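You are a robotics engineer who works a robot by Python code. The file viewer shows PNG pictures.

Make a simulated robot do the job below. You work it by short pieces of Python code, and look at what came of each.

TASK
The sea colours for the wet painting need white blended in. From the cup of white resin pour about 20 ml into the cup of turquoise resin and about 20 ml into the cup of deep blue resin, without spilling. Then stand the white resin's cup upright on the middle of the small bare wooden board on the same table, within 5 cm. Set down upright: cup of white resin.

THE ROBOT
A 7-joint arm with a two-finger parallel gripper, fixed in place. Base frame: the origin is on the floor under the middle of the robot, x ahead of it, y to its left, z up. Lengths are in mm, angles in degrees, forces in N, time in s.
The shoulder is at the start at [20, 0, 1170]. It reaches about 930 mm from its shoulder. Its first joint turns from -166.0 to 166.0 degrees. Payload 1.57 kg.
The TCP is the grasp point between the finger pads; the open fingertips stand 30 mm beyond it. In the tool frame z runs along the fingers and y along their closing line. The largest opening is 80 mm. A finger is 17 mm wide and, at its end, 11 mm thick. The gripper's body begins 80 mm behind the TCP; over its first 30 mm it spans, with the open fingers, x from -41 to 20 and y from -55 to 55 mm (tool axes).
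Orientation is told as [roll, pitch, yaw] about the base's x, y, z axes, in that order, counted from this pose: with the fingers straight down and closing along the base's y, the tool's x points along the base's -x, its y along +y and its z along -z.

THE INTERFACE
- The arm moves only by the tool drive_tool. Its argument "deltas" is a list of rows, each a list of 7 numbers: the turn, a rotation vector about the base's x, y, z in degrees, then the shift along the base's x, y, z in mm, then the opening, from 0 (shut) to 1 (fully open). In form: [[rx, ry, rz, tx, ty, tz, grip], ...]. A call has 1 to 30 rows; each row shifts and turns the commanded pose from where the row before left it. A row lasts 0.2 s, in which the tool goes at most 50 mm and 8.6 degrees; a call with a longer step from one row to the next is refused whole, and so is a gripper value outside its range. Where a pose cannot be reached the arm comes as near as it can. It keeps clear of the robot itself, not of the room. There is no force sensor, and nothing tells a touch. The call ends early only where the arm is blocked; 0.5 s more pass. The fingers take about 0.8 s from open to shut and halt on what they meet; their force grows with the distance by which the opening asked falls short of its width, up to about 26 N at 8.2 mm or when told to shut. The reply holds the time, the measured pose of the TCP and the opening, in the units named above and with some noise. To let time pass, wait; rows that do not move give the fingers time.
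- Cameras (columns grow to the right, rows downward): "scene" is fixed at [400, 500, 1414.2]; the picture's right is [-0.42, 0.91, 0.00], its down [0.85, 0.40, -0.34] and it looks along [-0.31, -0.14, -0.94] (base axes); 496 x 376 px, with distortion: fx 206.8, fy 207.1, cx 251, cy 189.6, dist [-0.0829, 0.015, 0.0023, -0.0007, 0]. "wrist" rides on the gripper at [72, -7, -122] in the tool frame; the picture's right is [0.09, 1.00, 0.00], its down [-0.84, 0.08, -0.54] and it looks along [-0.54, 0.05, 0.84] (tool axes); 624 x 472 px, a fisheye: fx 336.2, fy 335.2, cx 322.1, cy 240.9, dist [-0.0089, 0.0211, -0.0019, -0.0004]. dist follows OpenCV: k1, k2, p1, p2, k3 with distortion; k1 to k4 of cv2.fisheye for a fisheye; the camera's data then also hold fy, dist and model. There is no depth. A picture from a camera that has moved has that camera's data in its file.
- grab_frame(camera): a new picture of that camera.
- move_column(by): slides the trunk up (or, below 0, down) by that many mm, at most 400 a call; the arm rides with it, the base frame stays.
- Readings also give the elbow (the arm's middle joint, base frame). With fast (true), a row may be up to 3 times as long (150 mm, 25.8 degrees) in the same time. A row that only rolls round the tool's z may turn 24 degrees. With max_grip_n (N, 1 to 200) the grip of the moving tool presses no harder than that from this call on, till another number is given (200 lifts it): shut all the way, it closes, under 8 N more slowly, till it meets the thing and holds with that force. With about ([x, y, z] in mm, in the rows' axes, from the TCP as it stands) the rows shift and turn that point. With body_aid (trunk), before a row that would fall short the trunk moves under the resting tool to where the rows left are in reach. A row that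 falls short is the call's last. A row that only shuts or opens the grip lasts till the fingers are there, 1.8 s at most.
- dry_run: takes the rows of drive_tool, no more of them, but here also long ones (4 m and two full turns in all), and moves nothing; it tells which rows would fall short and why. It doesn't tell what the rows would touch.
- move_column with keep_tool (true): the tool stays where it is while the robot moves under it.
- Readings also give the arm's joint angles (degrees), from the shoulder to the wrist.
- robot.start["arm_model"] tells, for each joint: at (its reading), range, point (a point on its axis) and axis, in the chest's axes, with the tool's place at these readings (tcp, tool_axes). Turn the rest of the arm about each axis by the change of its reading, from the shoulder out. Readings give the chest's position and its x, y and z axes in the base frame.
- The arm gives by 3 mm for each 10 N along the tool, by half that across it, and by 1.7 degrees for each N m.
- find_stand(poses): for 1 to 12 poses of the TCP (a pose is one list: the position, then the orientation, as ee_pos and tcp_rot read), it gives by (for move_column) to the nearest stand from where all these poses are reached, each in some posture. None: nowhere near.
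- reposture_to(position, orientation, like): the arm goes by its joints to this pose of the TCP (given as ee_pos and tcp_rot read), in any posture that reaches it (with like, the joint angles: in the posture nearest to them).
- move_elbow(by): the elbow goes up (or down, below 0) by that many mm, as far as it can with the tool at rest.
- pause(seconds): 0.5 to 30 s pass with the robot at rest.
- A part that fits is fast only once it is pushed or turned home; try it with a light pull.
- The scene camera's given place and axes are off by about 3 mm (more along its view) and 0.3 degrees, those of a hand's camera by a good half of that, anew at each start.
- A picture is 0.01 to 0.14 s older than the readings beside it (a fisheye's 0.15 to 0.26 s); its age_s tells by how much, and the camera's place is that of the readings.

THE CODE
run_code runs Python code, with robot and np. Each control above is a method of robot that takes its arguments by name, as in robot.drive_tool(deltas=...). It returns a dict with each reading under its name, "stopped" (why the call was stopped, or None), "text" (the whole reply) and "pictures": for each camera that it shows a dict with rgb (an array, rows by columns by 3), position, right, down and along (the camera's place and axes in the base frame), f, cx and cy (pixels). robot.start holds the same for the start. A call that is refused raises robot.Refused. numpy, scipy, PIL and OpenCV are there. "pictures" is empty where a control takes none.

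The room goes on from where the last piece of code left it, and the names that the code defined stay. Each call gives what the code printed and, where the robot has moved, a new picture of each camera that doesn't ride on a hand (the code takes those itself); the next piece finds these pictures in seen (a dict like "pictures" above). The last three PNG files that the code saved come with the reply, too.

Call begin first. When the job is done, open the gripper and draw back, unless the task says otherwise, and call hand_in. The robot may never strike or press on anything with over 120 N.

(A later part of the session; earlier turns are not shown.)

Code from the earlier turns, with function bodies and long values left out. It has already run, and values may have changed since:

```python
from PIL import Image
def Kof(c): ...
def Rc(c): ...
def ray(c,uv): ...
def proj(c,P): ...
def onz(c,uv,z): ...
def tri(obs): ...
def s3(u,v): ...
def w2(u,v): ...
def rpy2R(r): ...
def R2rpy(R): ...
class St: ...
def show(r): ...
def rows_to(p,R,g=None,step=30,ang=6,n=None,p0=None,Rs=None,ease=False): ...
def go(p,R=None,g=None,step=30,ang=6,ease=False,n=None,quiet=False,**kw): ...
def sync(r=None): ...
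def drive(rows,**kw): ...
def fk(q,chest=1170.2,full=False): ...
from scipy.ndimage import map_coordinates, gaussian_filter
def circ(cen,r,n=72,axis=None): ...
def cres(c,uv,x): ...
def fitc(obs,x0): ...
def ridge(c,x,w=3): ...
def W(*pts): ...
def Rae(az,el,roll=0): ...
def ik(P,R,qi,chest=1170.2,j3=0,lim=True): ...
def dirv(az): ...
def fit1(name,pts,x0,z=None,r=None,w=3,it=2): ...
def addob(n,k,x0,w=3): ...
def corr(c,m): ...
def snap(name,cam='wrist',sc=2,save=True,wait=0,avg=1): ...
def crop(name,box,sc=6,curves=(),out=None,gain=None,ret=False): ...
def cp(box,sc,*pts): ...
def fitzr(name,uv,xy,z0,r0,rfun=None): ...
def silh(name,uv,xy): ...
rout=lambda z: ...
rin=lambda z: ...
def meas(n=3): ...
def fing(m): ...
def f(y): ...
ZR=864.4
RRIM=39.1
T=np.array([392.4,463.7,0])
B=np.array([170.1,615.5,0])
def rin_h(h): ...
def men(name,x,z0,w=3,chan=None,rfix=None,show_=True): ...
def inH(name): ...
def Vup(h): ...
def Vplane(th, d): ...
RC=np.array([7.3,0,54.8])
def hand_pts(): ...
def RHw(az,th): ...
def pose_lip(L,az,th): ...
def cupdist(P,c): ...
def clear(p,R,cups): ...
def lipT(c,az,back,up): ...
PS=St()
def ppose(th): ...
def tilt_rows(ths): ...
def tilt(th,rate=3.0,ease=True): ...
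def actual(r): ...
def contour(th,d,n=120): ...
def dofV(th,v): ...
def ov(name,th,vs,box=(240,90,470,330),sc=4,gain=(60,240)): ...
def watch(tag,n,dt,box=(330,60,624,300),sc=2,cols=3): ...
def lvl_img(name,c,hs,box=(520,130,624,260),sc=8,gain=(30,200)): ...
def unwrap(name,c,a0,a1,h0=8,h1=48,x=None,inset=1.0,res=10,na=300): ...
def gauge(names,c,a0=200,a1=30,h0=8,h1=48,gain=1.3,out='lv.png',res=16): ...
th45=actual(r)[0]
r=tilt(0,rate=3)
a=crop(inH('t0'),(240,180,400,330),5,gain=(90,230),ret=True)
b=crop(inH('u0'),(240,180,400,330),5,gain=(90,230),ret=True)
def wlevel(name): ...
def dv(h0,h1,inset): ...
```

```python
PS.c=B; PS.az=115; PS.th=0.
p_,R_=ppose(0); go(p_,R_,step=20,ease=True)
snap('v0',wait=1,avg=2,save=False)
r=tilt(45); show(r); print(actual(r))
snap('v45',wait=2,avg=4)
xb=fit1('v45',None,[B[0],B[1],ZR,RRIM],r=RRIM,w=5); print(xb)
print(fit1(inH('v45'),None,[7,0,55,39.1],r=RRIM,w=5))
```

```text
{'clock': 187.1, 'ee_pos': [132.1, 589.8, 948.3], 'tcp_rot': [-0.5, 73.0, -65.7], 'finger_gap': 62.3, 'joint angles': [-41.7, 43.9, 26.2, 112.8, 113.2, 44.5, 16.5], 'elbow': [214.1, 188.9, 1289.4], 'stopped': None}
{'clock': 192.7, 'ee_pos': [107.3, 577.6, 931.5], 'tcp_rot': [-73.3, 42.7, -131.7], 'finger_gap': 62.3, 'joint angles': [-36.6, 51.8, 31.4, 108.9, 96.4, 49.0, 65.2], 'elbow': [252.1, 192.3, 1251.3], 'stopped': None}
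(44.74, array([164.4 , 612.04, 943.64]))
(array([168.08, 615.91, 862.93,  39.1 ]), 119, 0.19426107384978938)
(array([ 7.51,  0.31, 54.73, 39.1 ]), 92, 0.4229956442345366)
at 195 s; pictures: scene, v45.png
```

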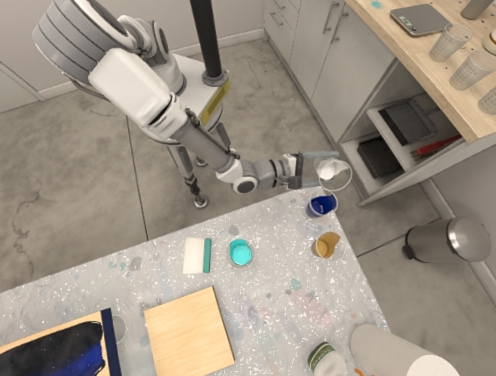

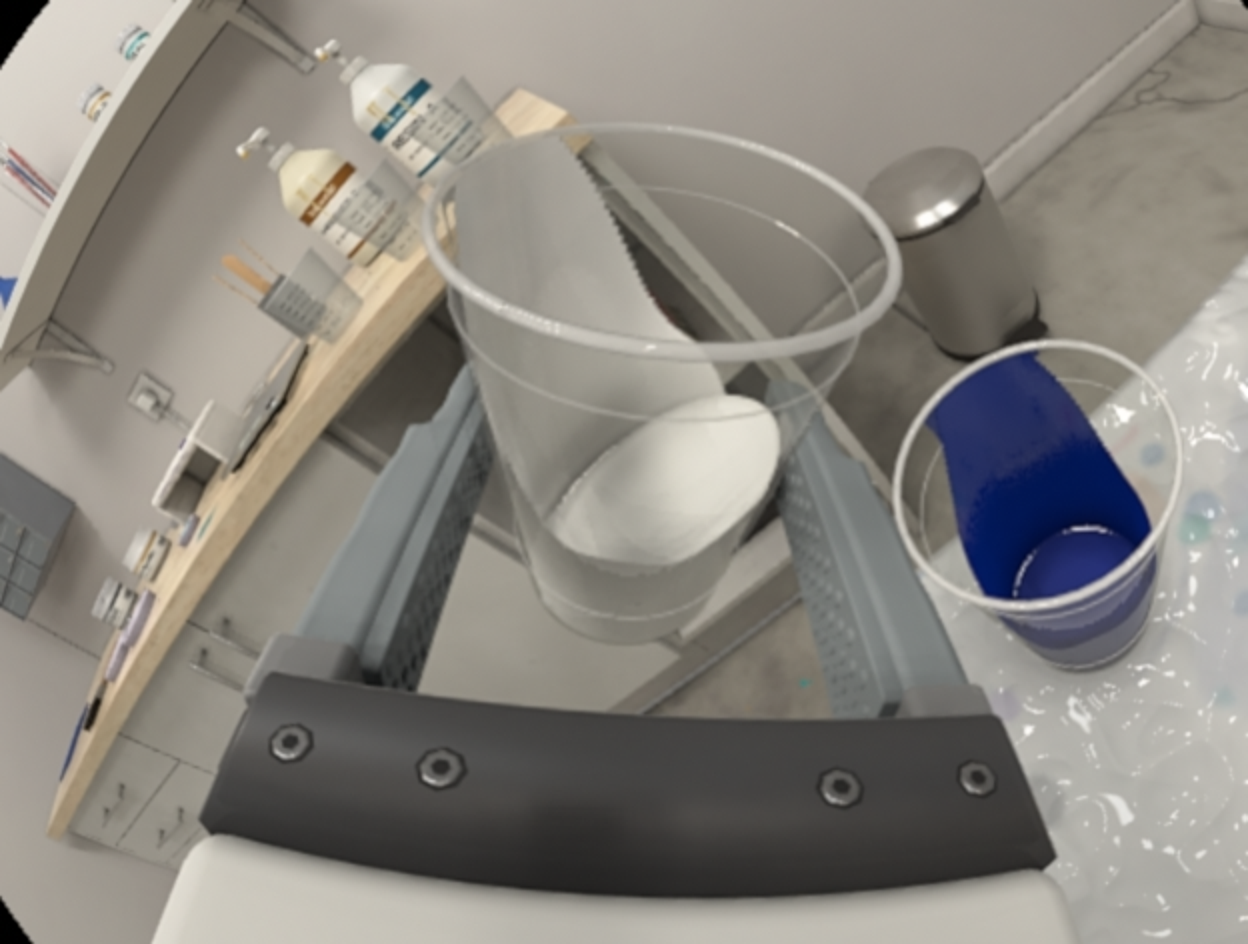

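```python
PS.c=np.array([169,615.8,0])
r=tilt(64,rate=2); snap('v64',wait=2,avg=4,save=False); print(actual(r))
r=tilt(74,rate=0.8); snap('v74',wait=3,avg=4); print(actual(r))
print(fit1('v74',None,[B[0],B[1],ZR,RRIM],r=RRIM,w=5))
gauge(['refB0','v45','v64','v74'],B,a0=225,a1=55,h0=4,h1=44,gain=1.8)
```

```text
(63.9, array([163.48, 611.44, 895.11]))
(73.98, array([162.61, 611.74, 889.45]))
(array([168.15, 616.91, 863.95,  39.1 ]), 120, 0.2172283133869573)
at 207 s; pictures: scene, v74.png, lv.png
```

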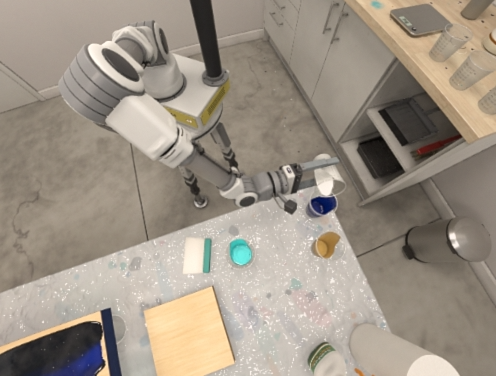

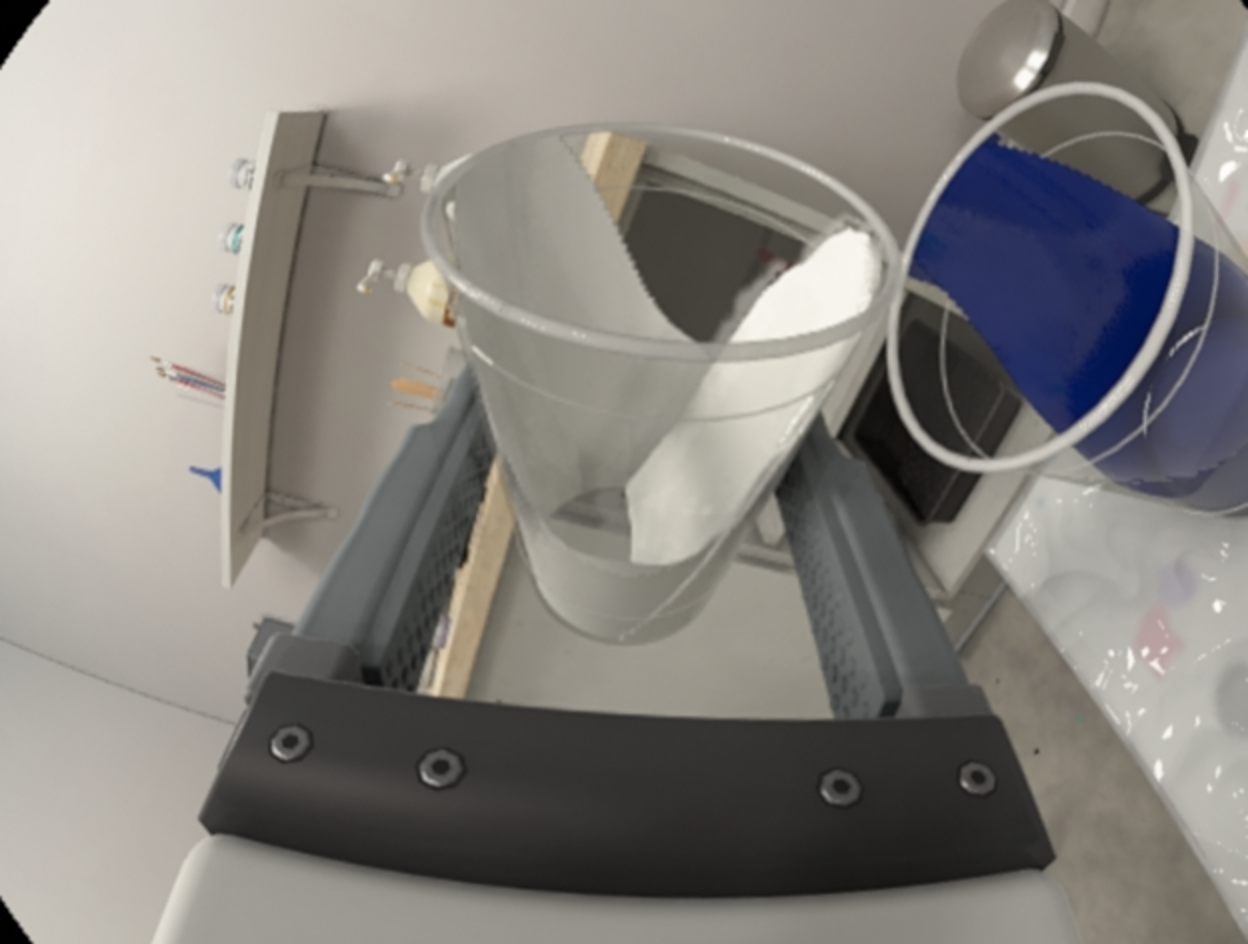

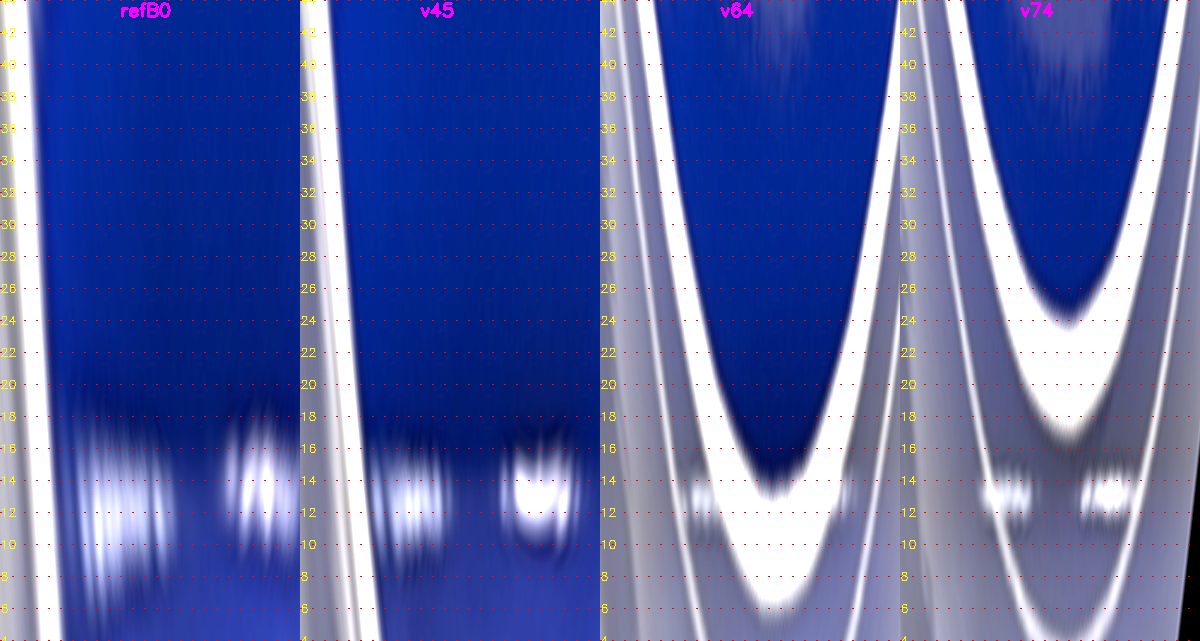

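```python
PS.c=np.array([168.5,616.7,0])
r=tilt(78,rate=0.5); print(r['clock'],actual(r))
watch('q1',6,0.8,box=(330,30,624,270))
r=robot.pause(seconds=3); snap('q1e',save=False,avg=4); print(actual(r))
gauge(['v74','q1e'],B,a0=225,a1=55,h0=4,h1=44,gain=1.3)
```

```text
209.2 (78.09, array([162.43, 613.34, 888.7 ]))
(78.09, array([162.53, 613.34, 888.7 ]))
at 217 s; pictures: scene, watch.png, lv.png
```

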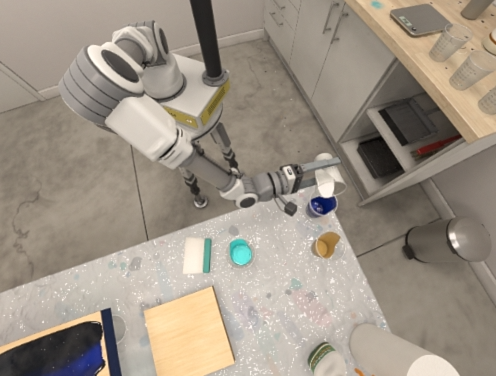

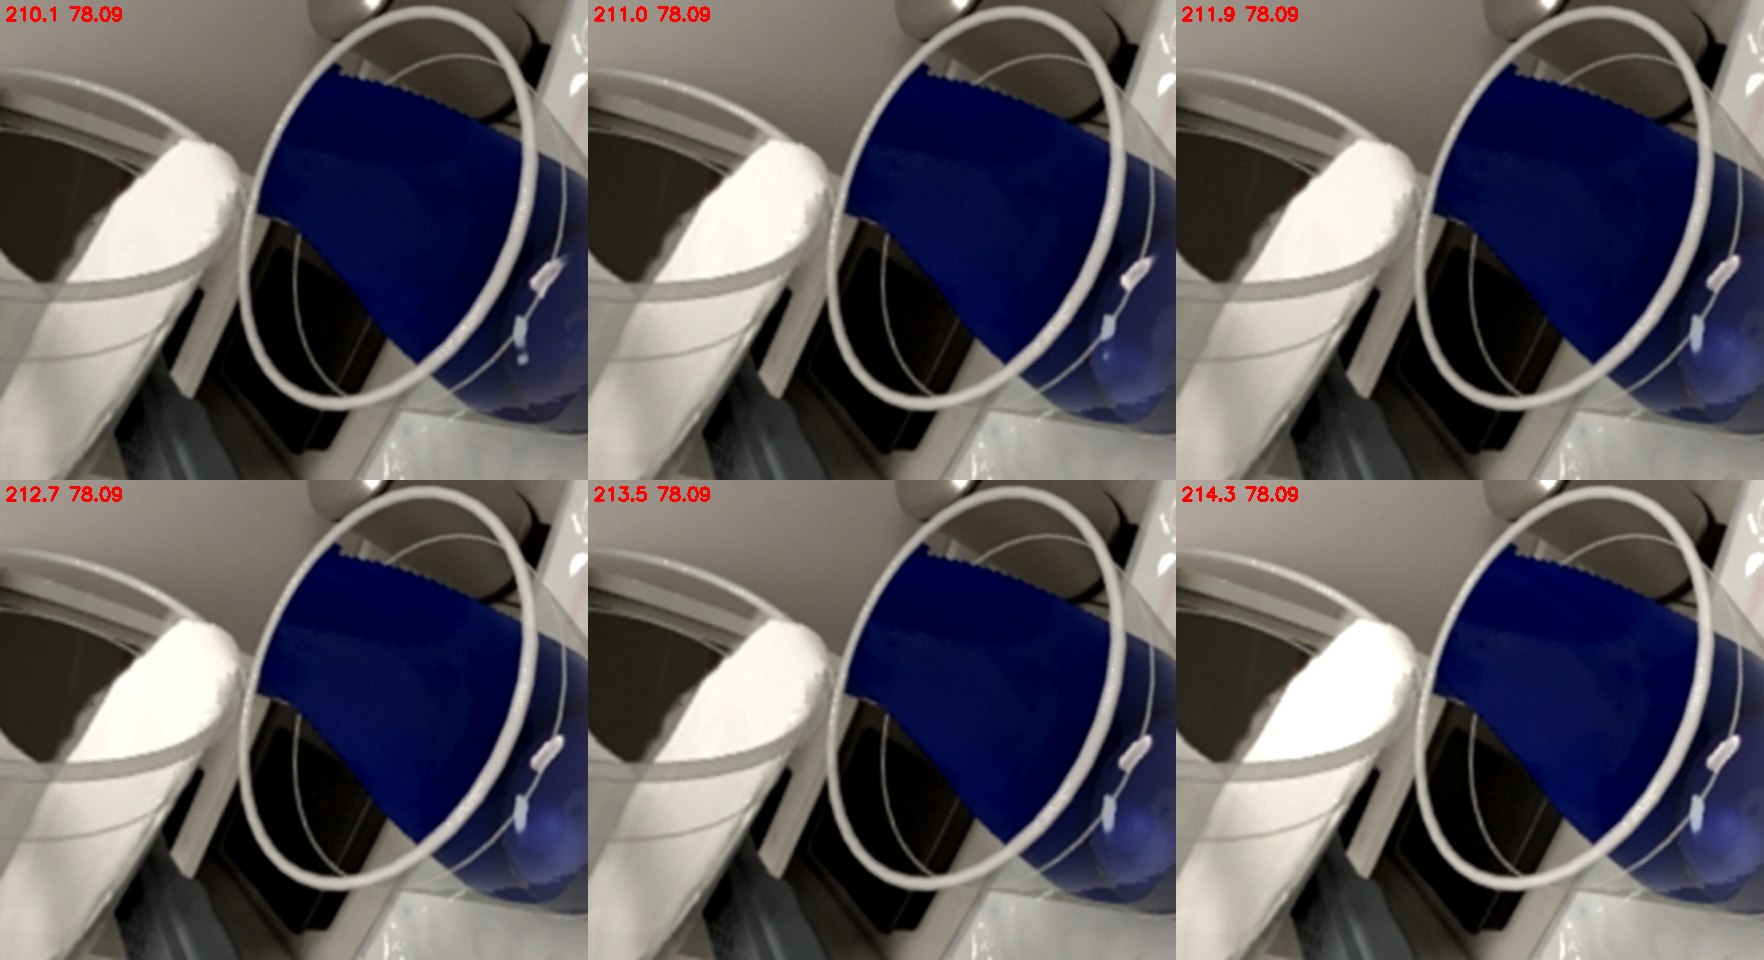

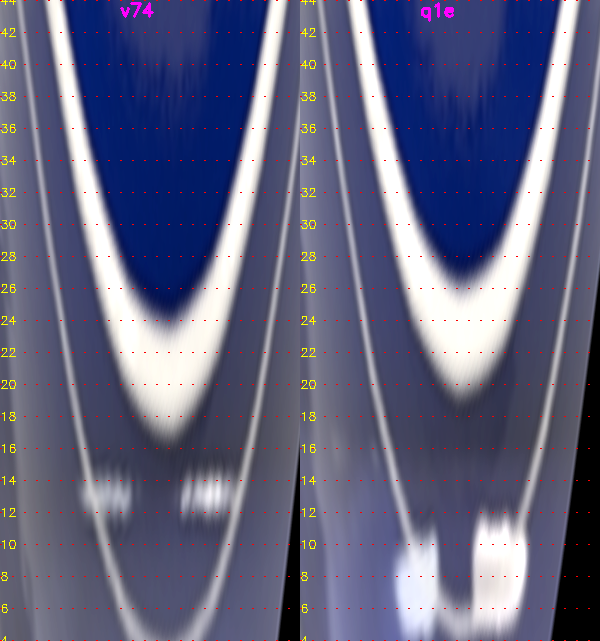

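```python
r=robot.pause(seconds=10); snap('q1f',save=False,avg=4)
Image.fromarray(np.hstack([crop(n,(530,120,624,270),6,gain=(20,160),ret=True) for n in('v74','q1e','q1f')])).save('lv.png')
```

```text
at 227 s; pictures: scene, lv.png
```

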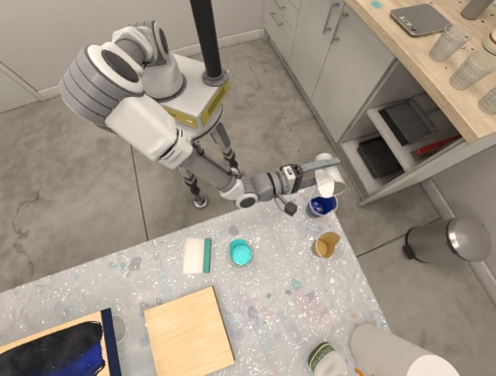

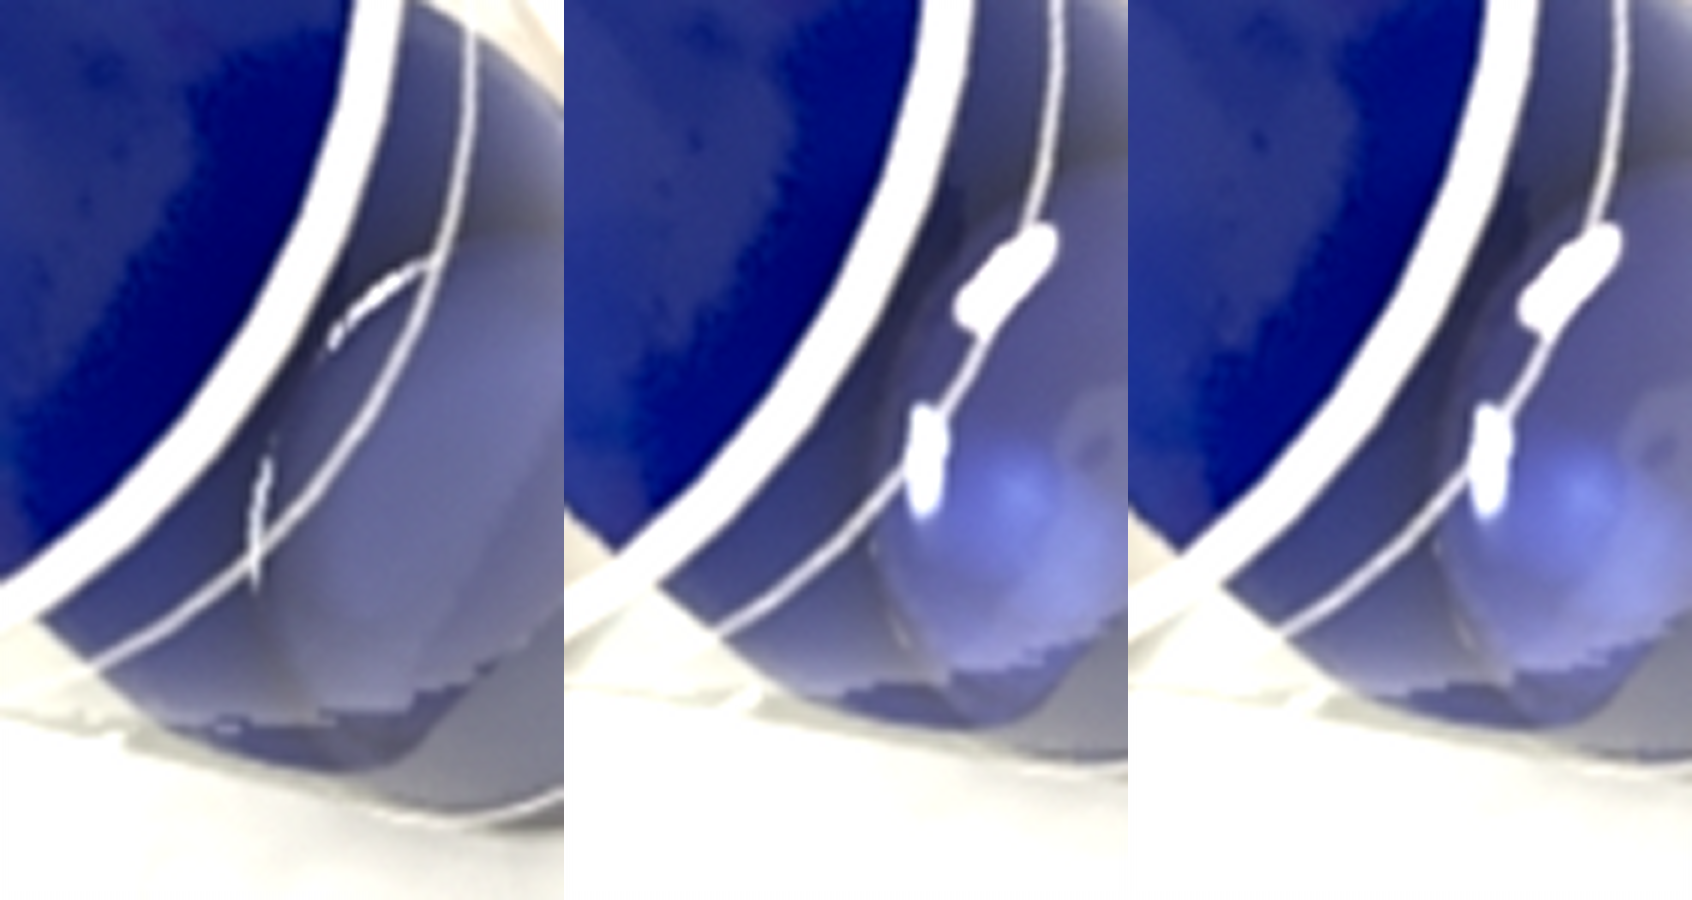

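```python
r=tilt(80,rate=0.5); print(r['clock'],actual(r))
watch('q2',6,0.8,box=(330,30,624,270))
r=robot.pause(seconds=3); snap('q2e',save=False,avg=4); print(actual(r))
gauge(['v74','q1f','q2e'],B,a0=225,a1=55,h0=4,h1=34,gain=2.2,res=24)
```

```text
228.7 (79.98, array([163.56, 614.59, 888.67]))
(79.89, array([163.6 , 614.62, 888.78]))
at 237 s; pictures: scene, watch.png, lv.png
```

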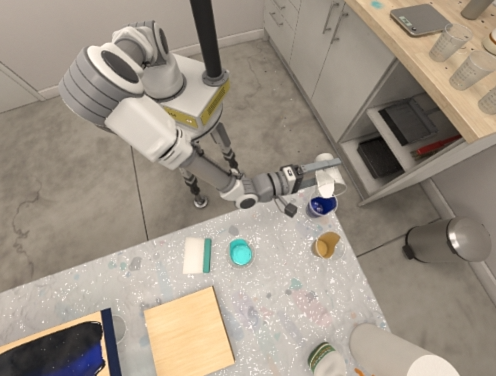

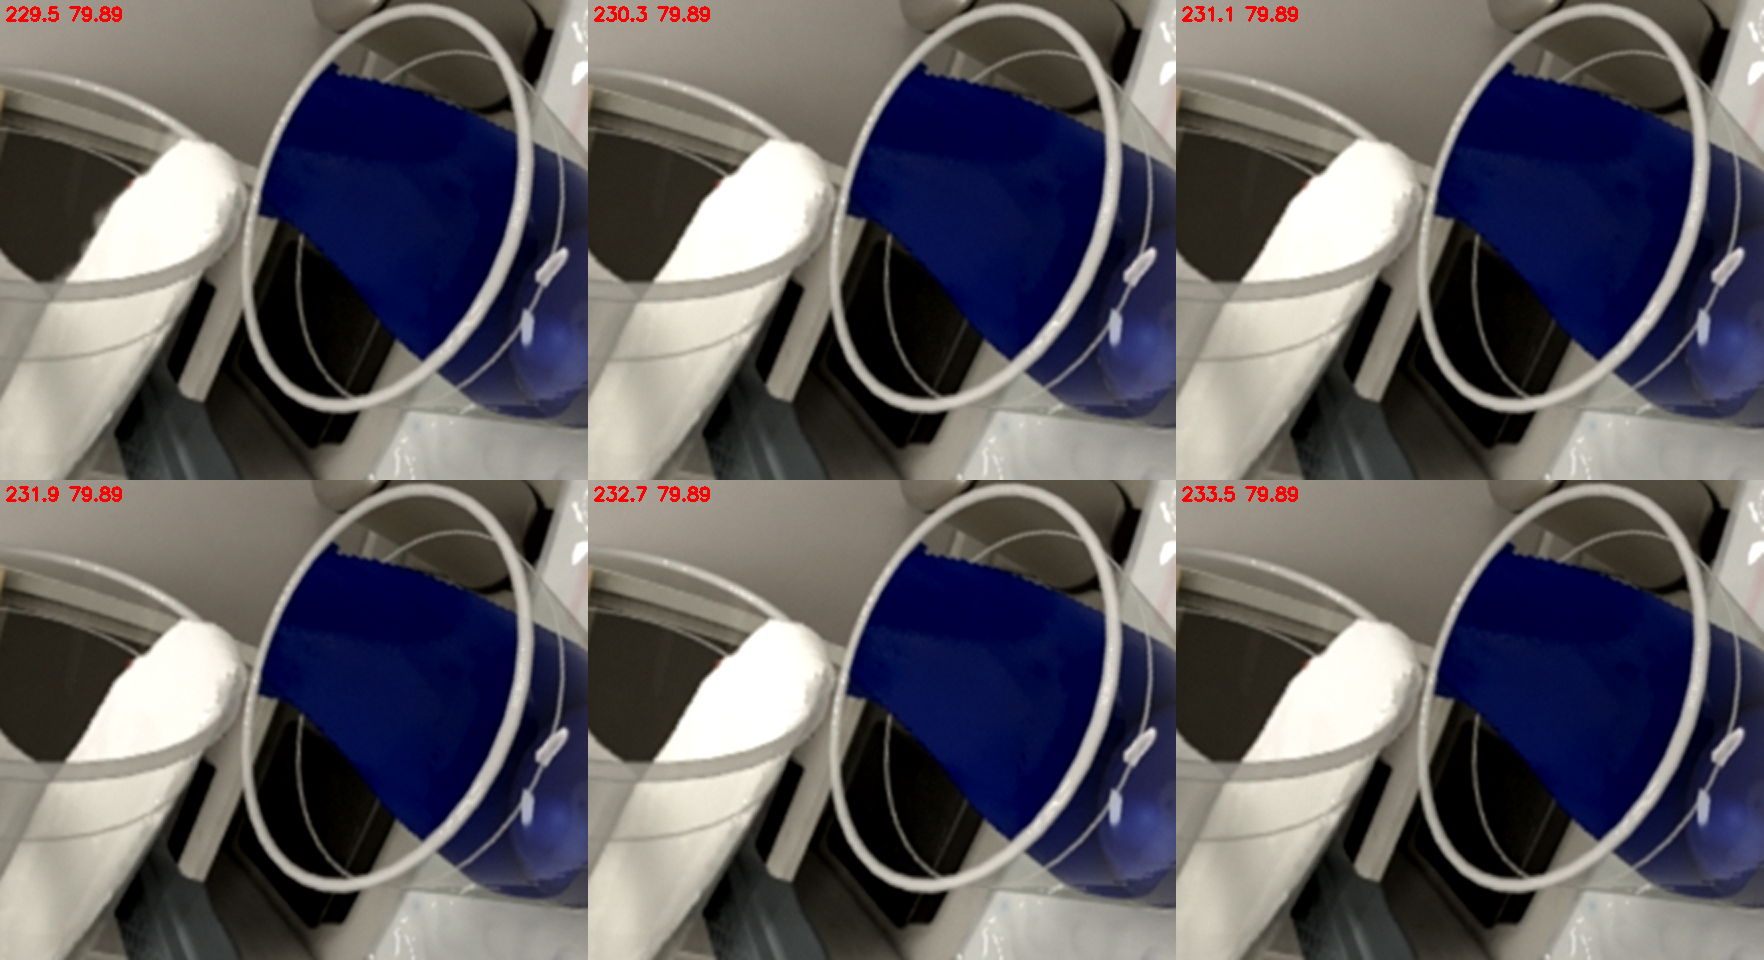

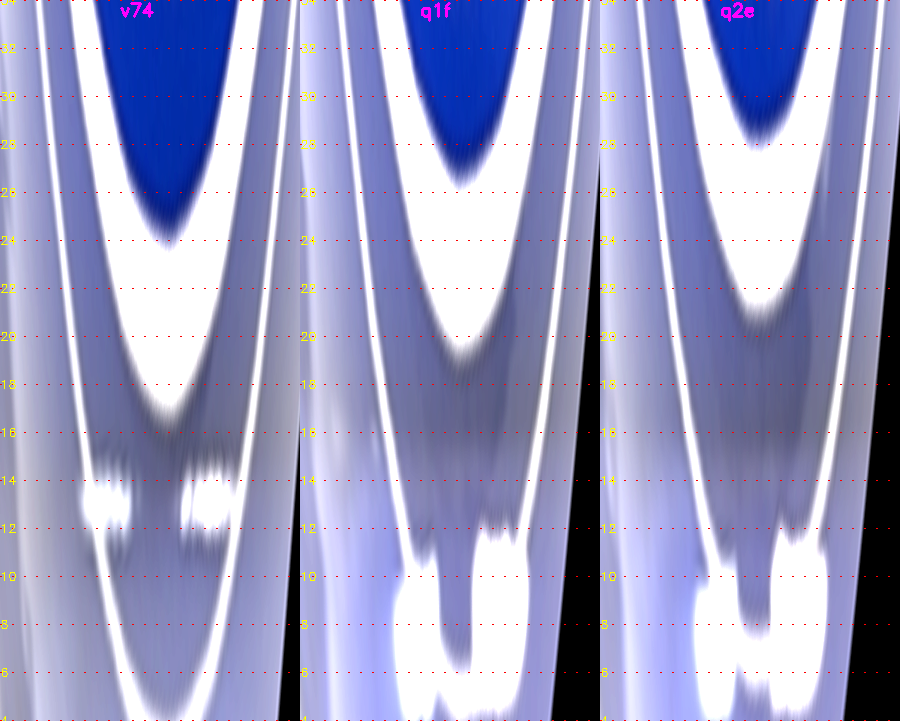

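```python
r=tilt(81,rate=0.5); print(r['clock'],actual(r))
watch('q3',6,0.6,box=(330,30,624,270))
r=robot.pause(seconds=3); snap('q3e',avg=4); print(actual(r))
gauge(['v74','q1f','q2e','q3e'],B,a0=225,a1=55,h0=4,h1=34,gain=1.8,res=24)
```

```text
237.4 (81.0, array([162.8 , 613.35, 889.48]))
(81.0, array([162.9 , 613.45, 889.48]))
at 244 s; pictures: scene, watch.png, q3e.png, lv.png
```

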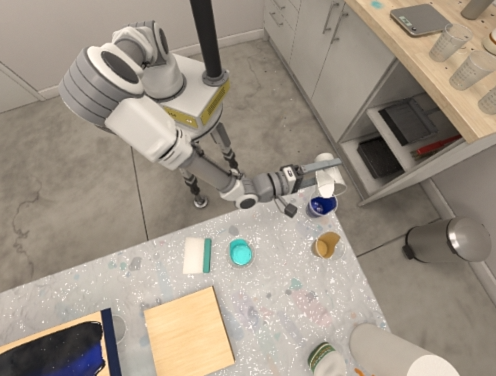

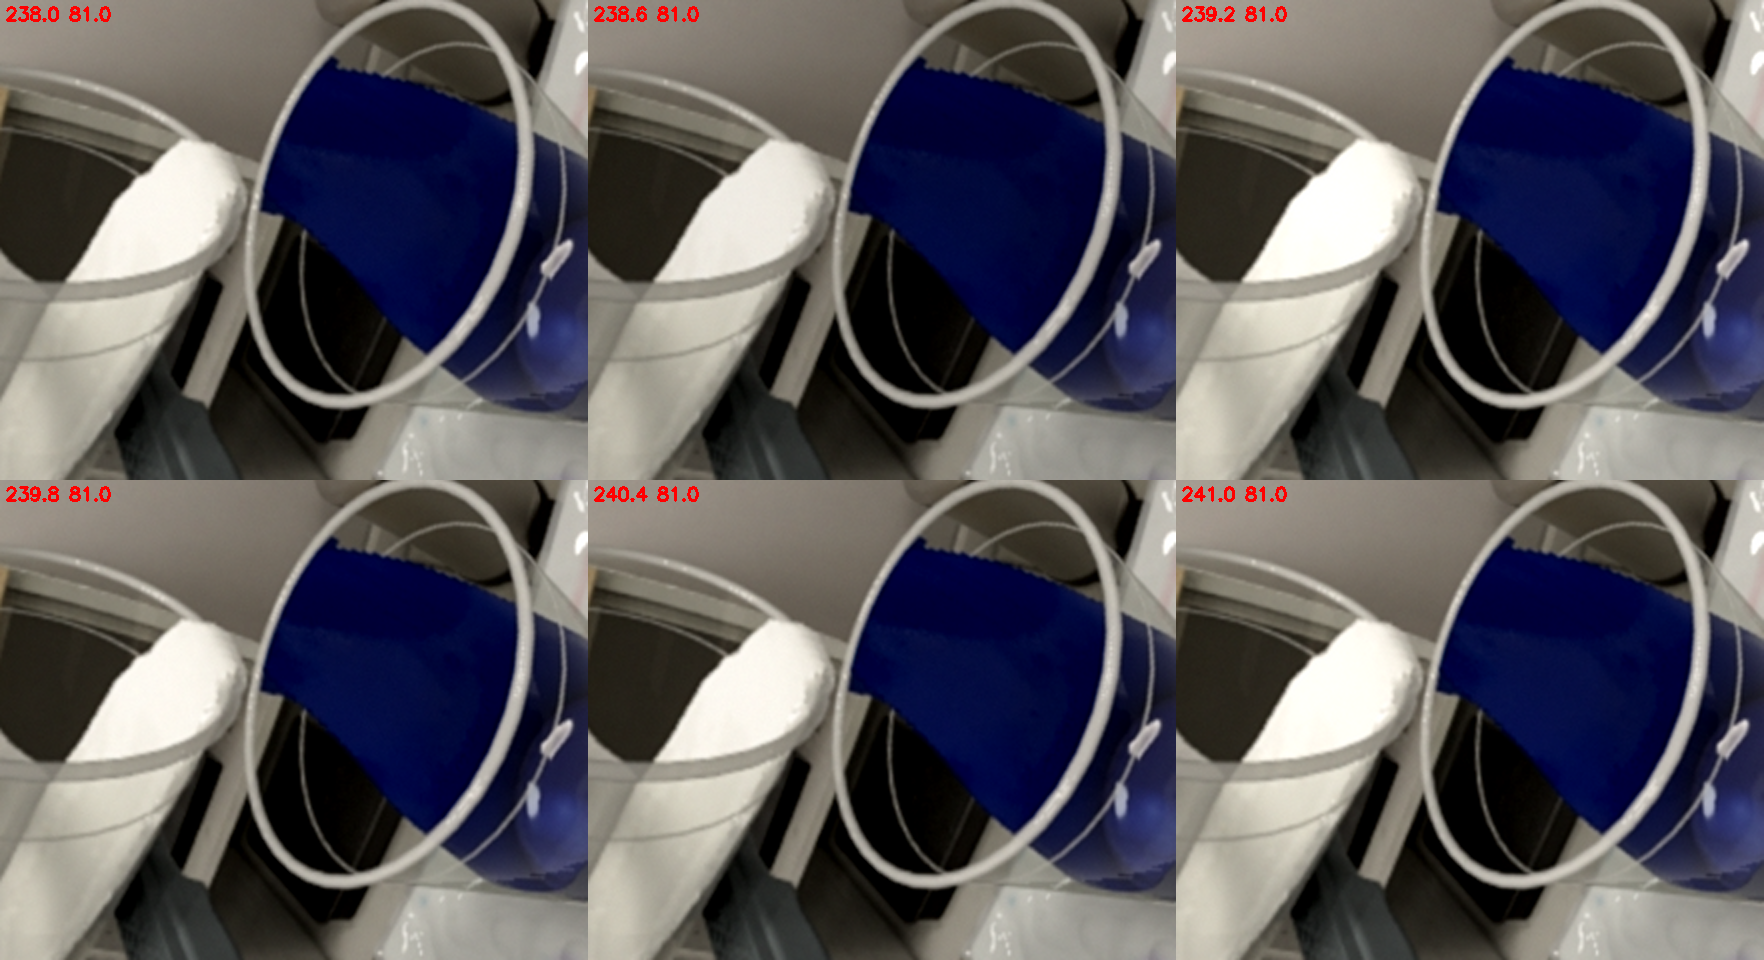

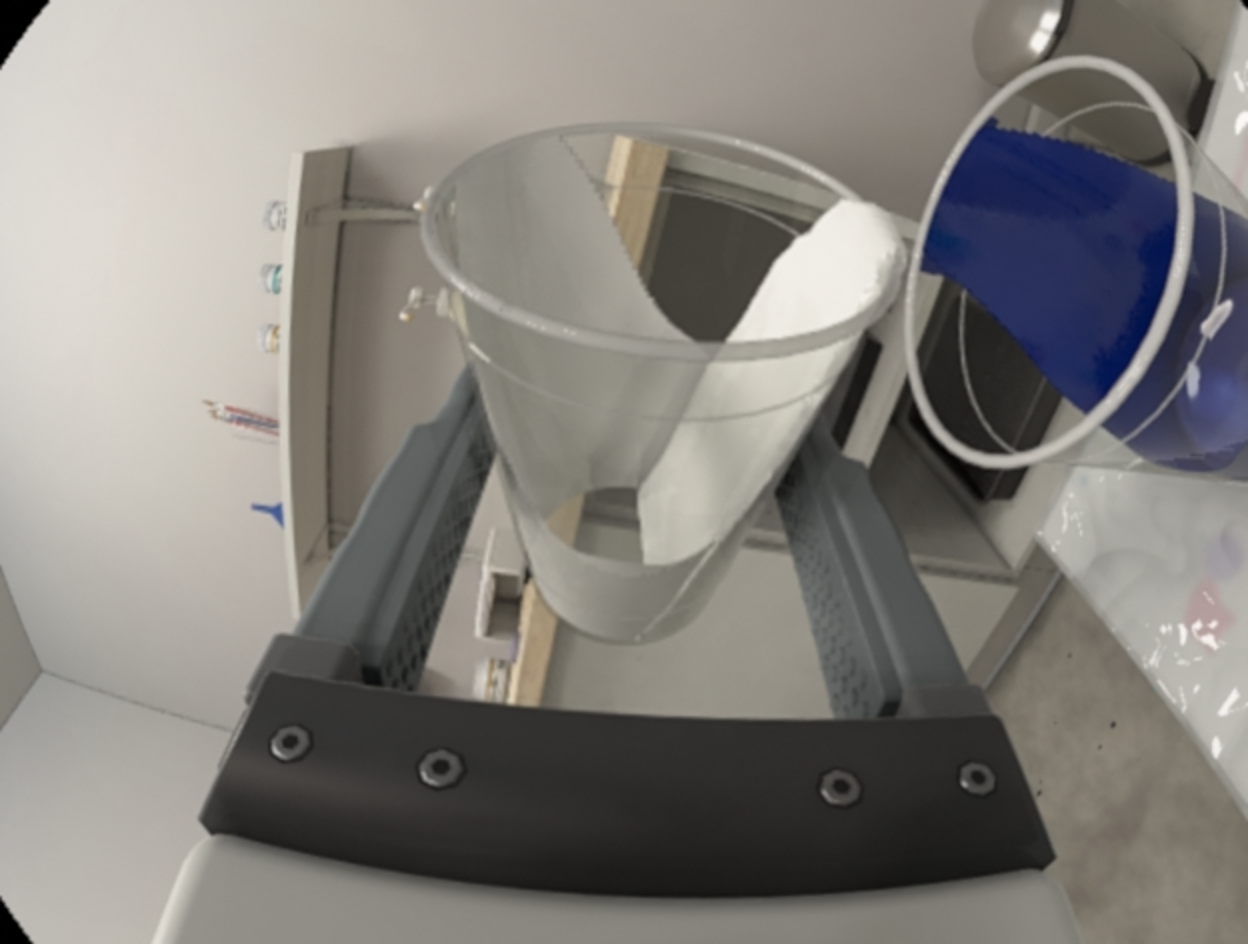

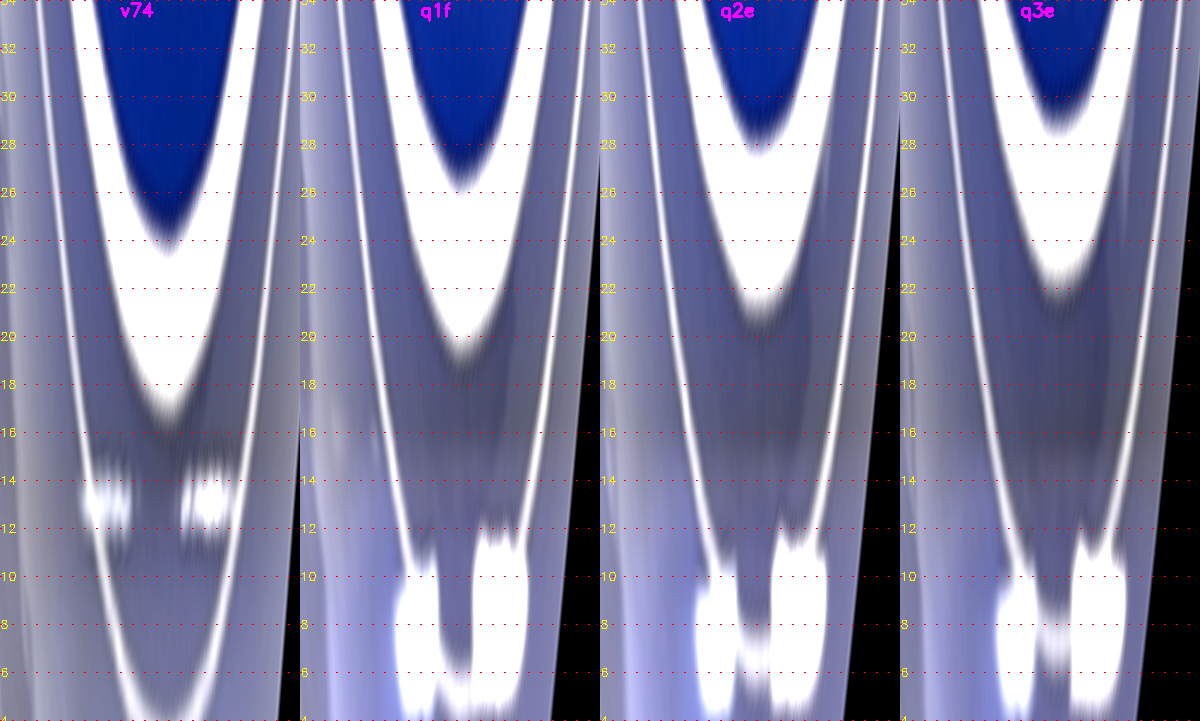

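```python
r=tilt(72,rate=1.2); print(r['clock'],actual(r))
watch('q4',3,0.7,box=(330,30,624,270))
r=tilt(60,rate=1.5); snap('q4e',wait=3,avg=4); print(actual(r))
gauge(['v45','v64','v74','q4_2','q4e'],B,a0=225,a1=55,h0=4,h1=34,gain=1.8,res=24)
```

```text
246.6 (71.91, array([163.31, 614.23, 890.34]))
(60.0, array([163.63, 613.45, 904.48]))
at 255 s; pictures: scene, watch.png, q4e.png, lv.png
```

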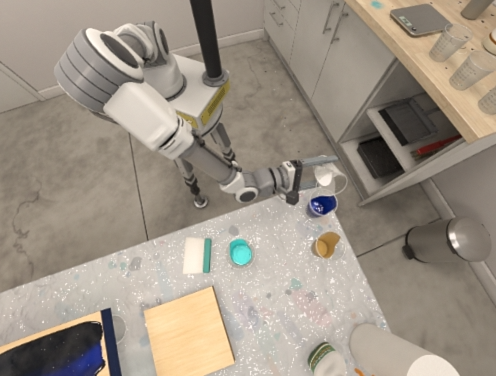

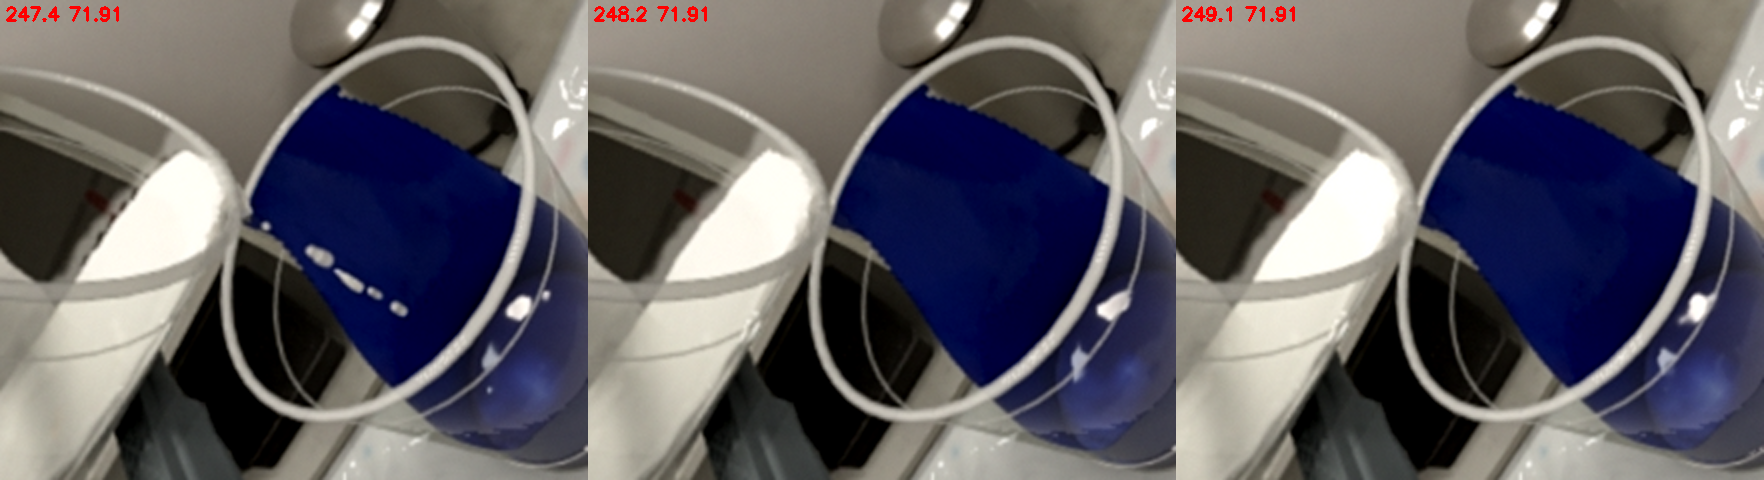

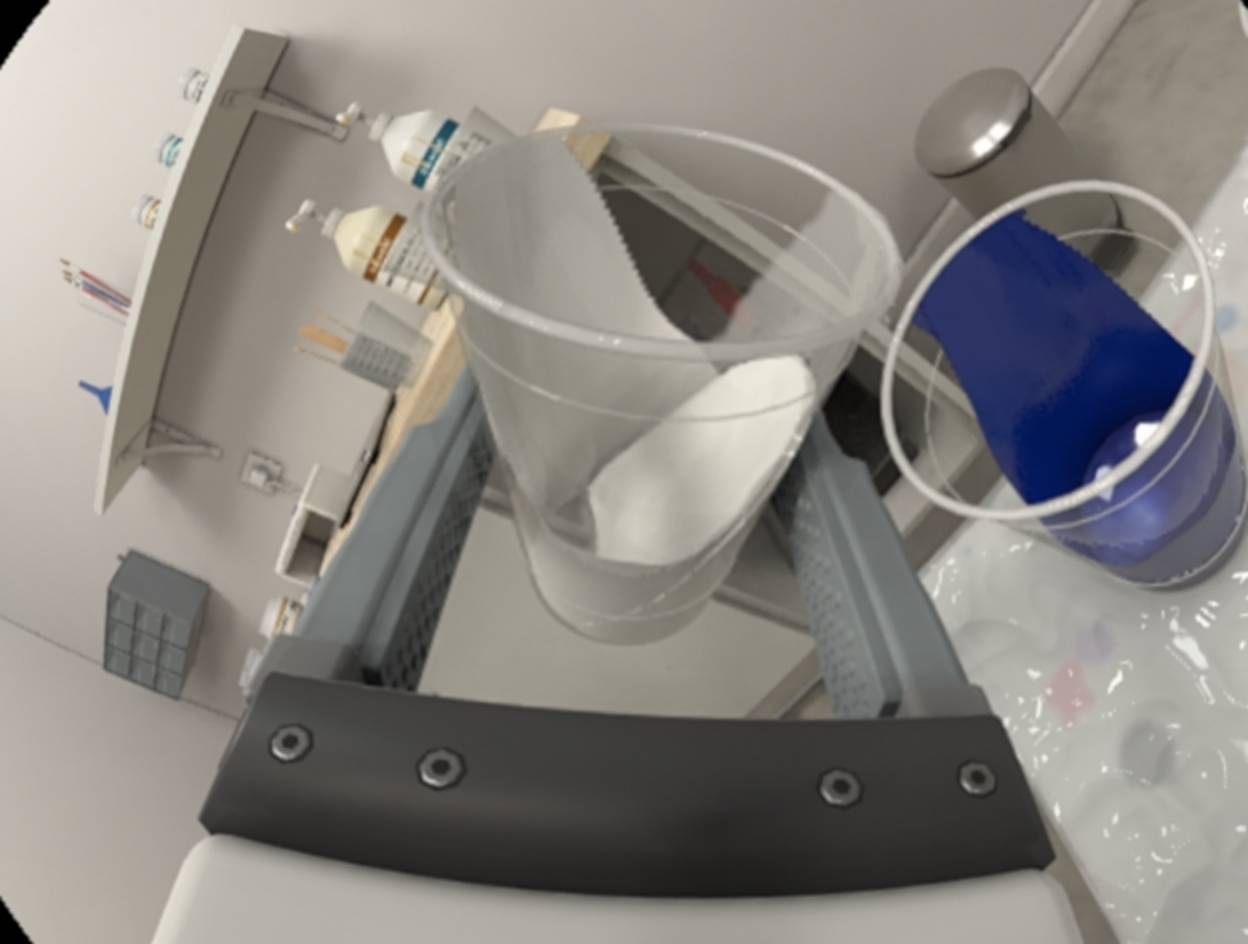

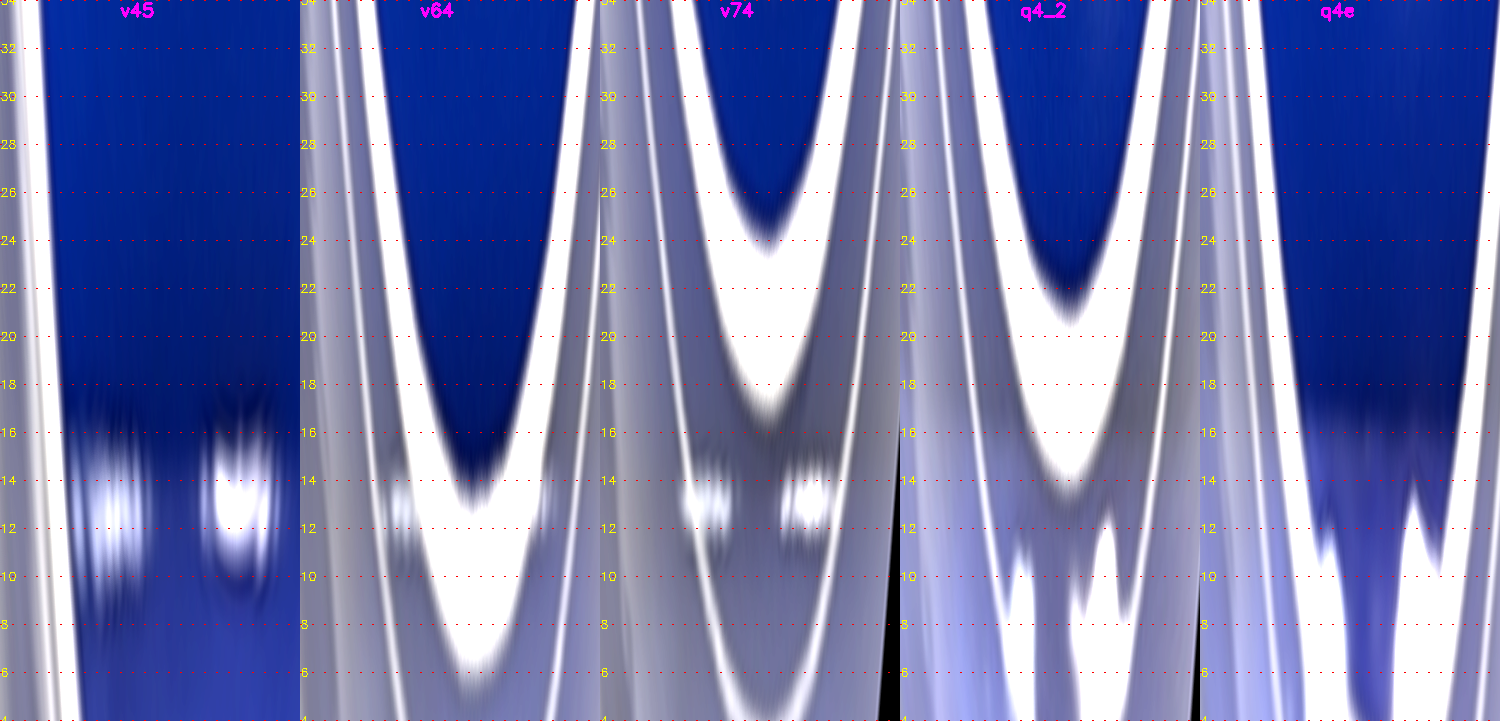

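```python
r=tilt(0,rate=3); snap('x0',wait=4,avg=4,save=False)
print(wlevel('v0'),wlevel('x0'),dv(wlevel('x0'),19.9,0.6))
Image.fromarray(np.hstack([crop(inH(n),(240,180,400,330),5,gain=(90,230),ret=True) for n in('v0','x0')])).save('lv.png')
```

```text
20.35 19.45 1.0351375558215485
at 265 s; pictures: scene, lv.png
```

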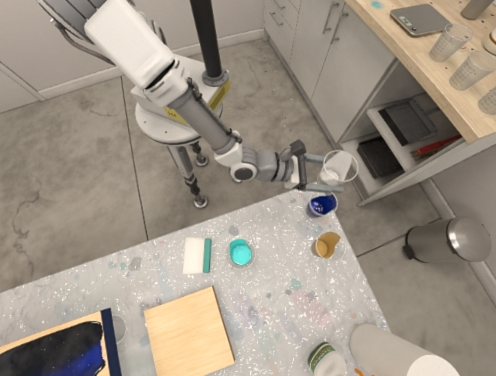

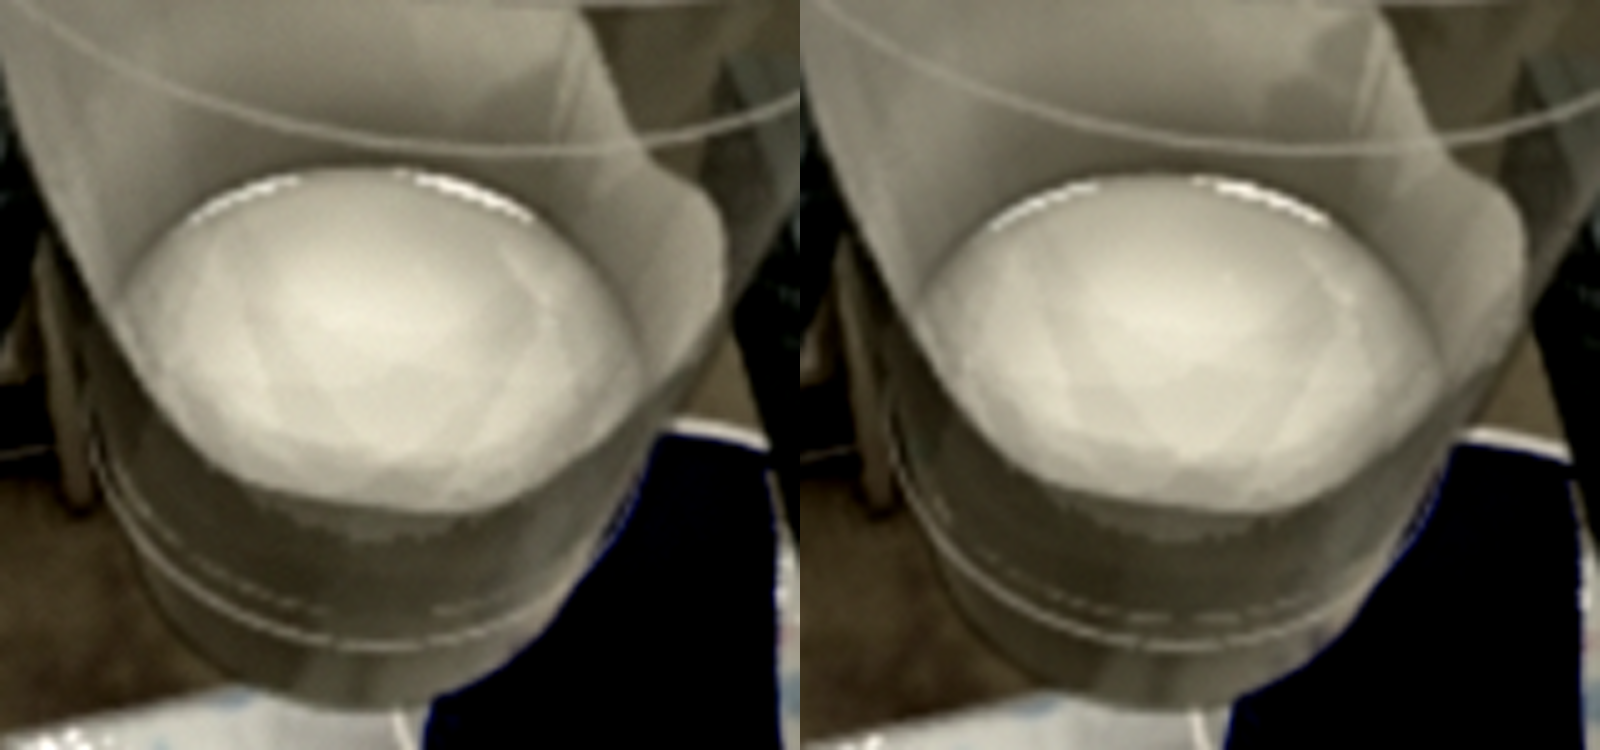

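```python
def pour(tag,th,n=9,dt=0.7):
    r=tilt(70,rate=3)
    r=tilt(th,rate=1.0); print(r['clock'],actual(r))
    watch(tag,n,dt,box=(330,30,624,270))
    snap(tag+'e',avg=2,save=False)
    r=tilt(66,rate=1.5); robot.pause(seconds=2)
    r=tilt(45,rate=2.5); snap(tag+'45',wait=1.5,avg=4,save=False)
    r=tilt(0,rate=3); snap(tag+'0',wait=4,avg=4,save=False)
    h=wlevel(tag+'0'); print('level',h,'poured',dv(h,20.35,0.6))
    Image.fromarray(np.hstack([crop(inH(n),(240,180,400,330),5,gain=(90,230),ret=True) for n in('v0',tag+'0')])).save('lv.png')
pour('r1',80)
gauge(['v45','r145','v74','r1e'],B,a0=225,a1=55,h0=4,h1=34,gain=1.8,res=24,out='g.png')
```

```text
275.4 (79.89, array([162.61, 613.74, 889.48]))
level 16.4 poured 8.977652960509323
at 301 s; pictures: scene, watch.png, lv.png, g.png
```

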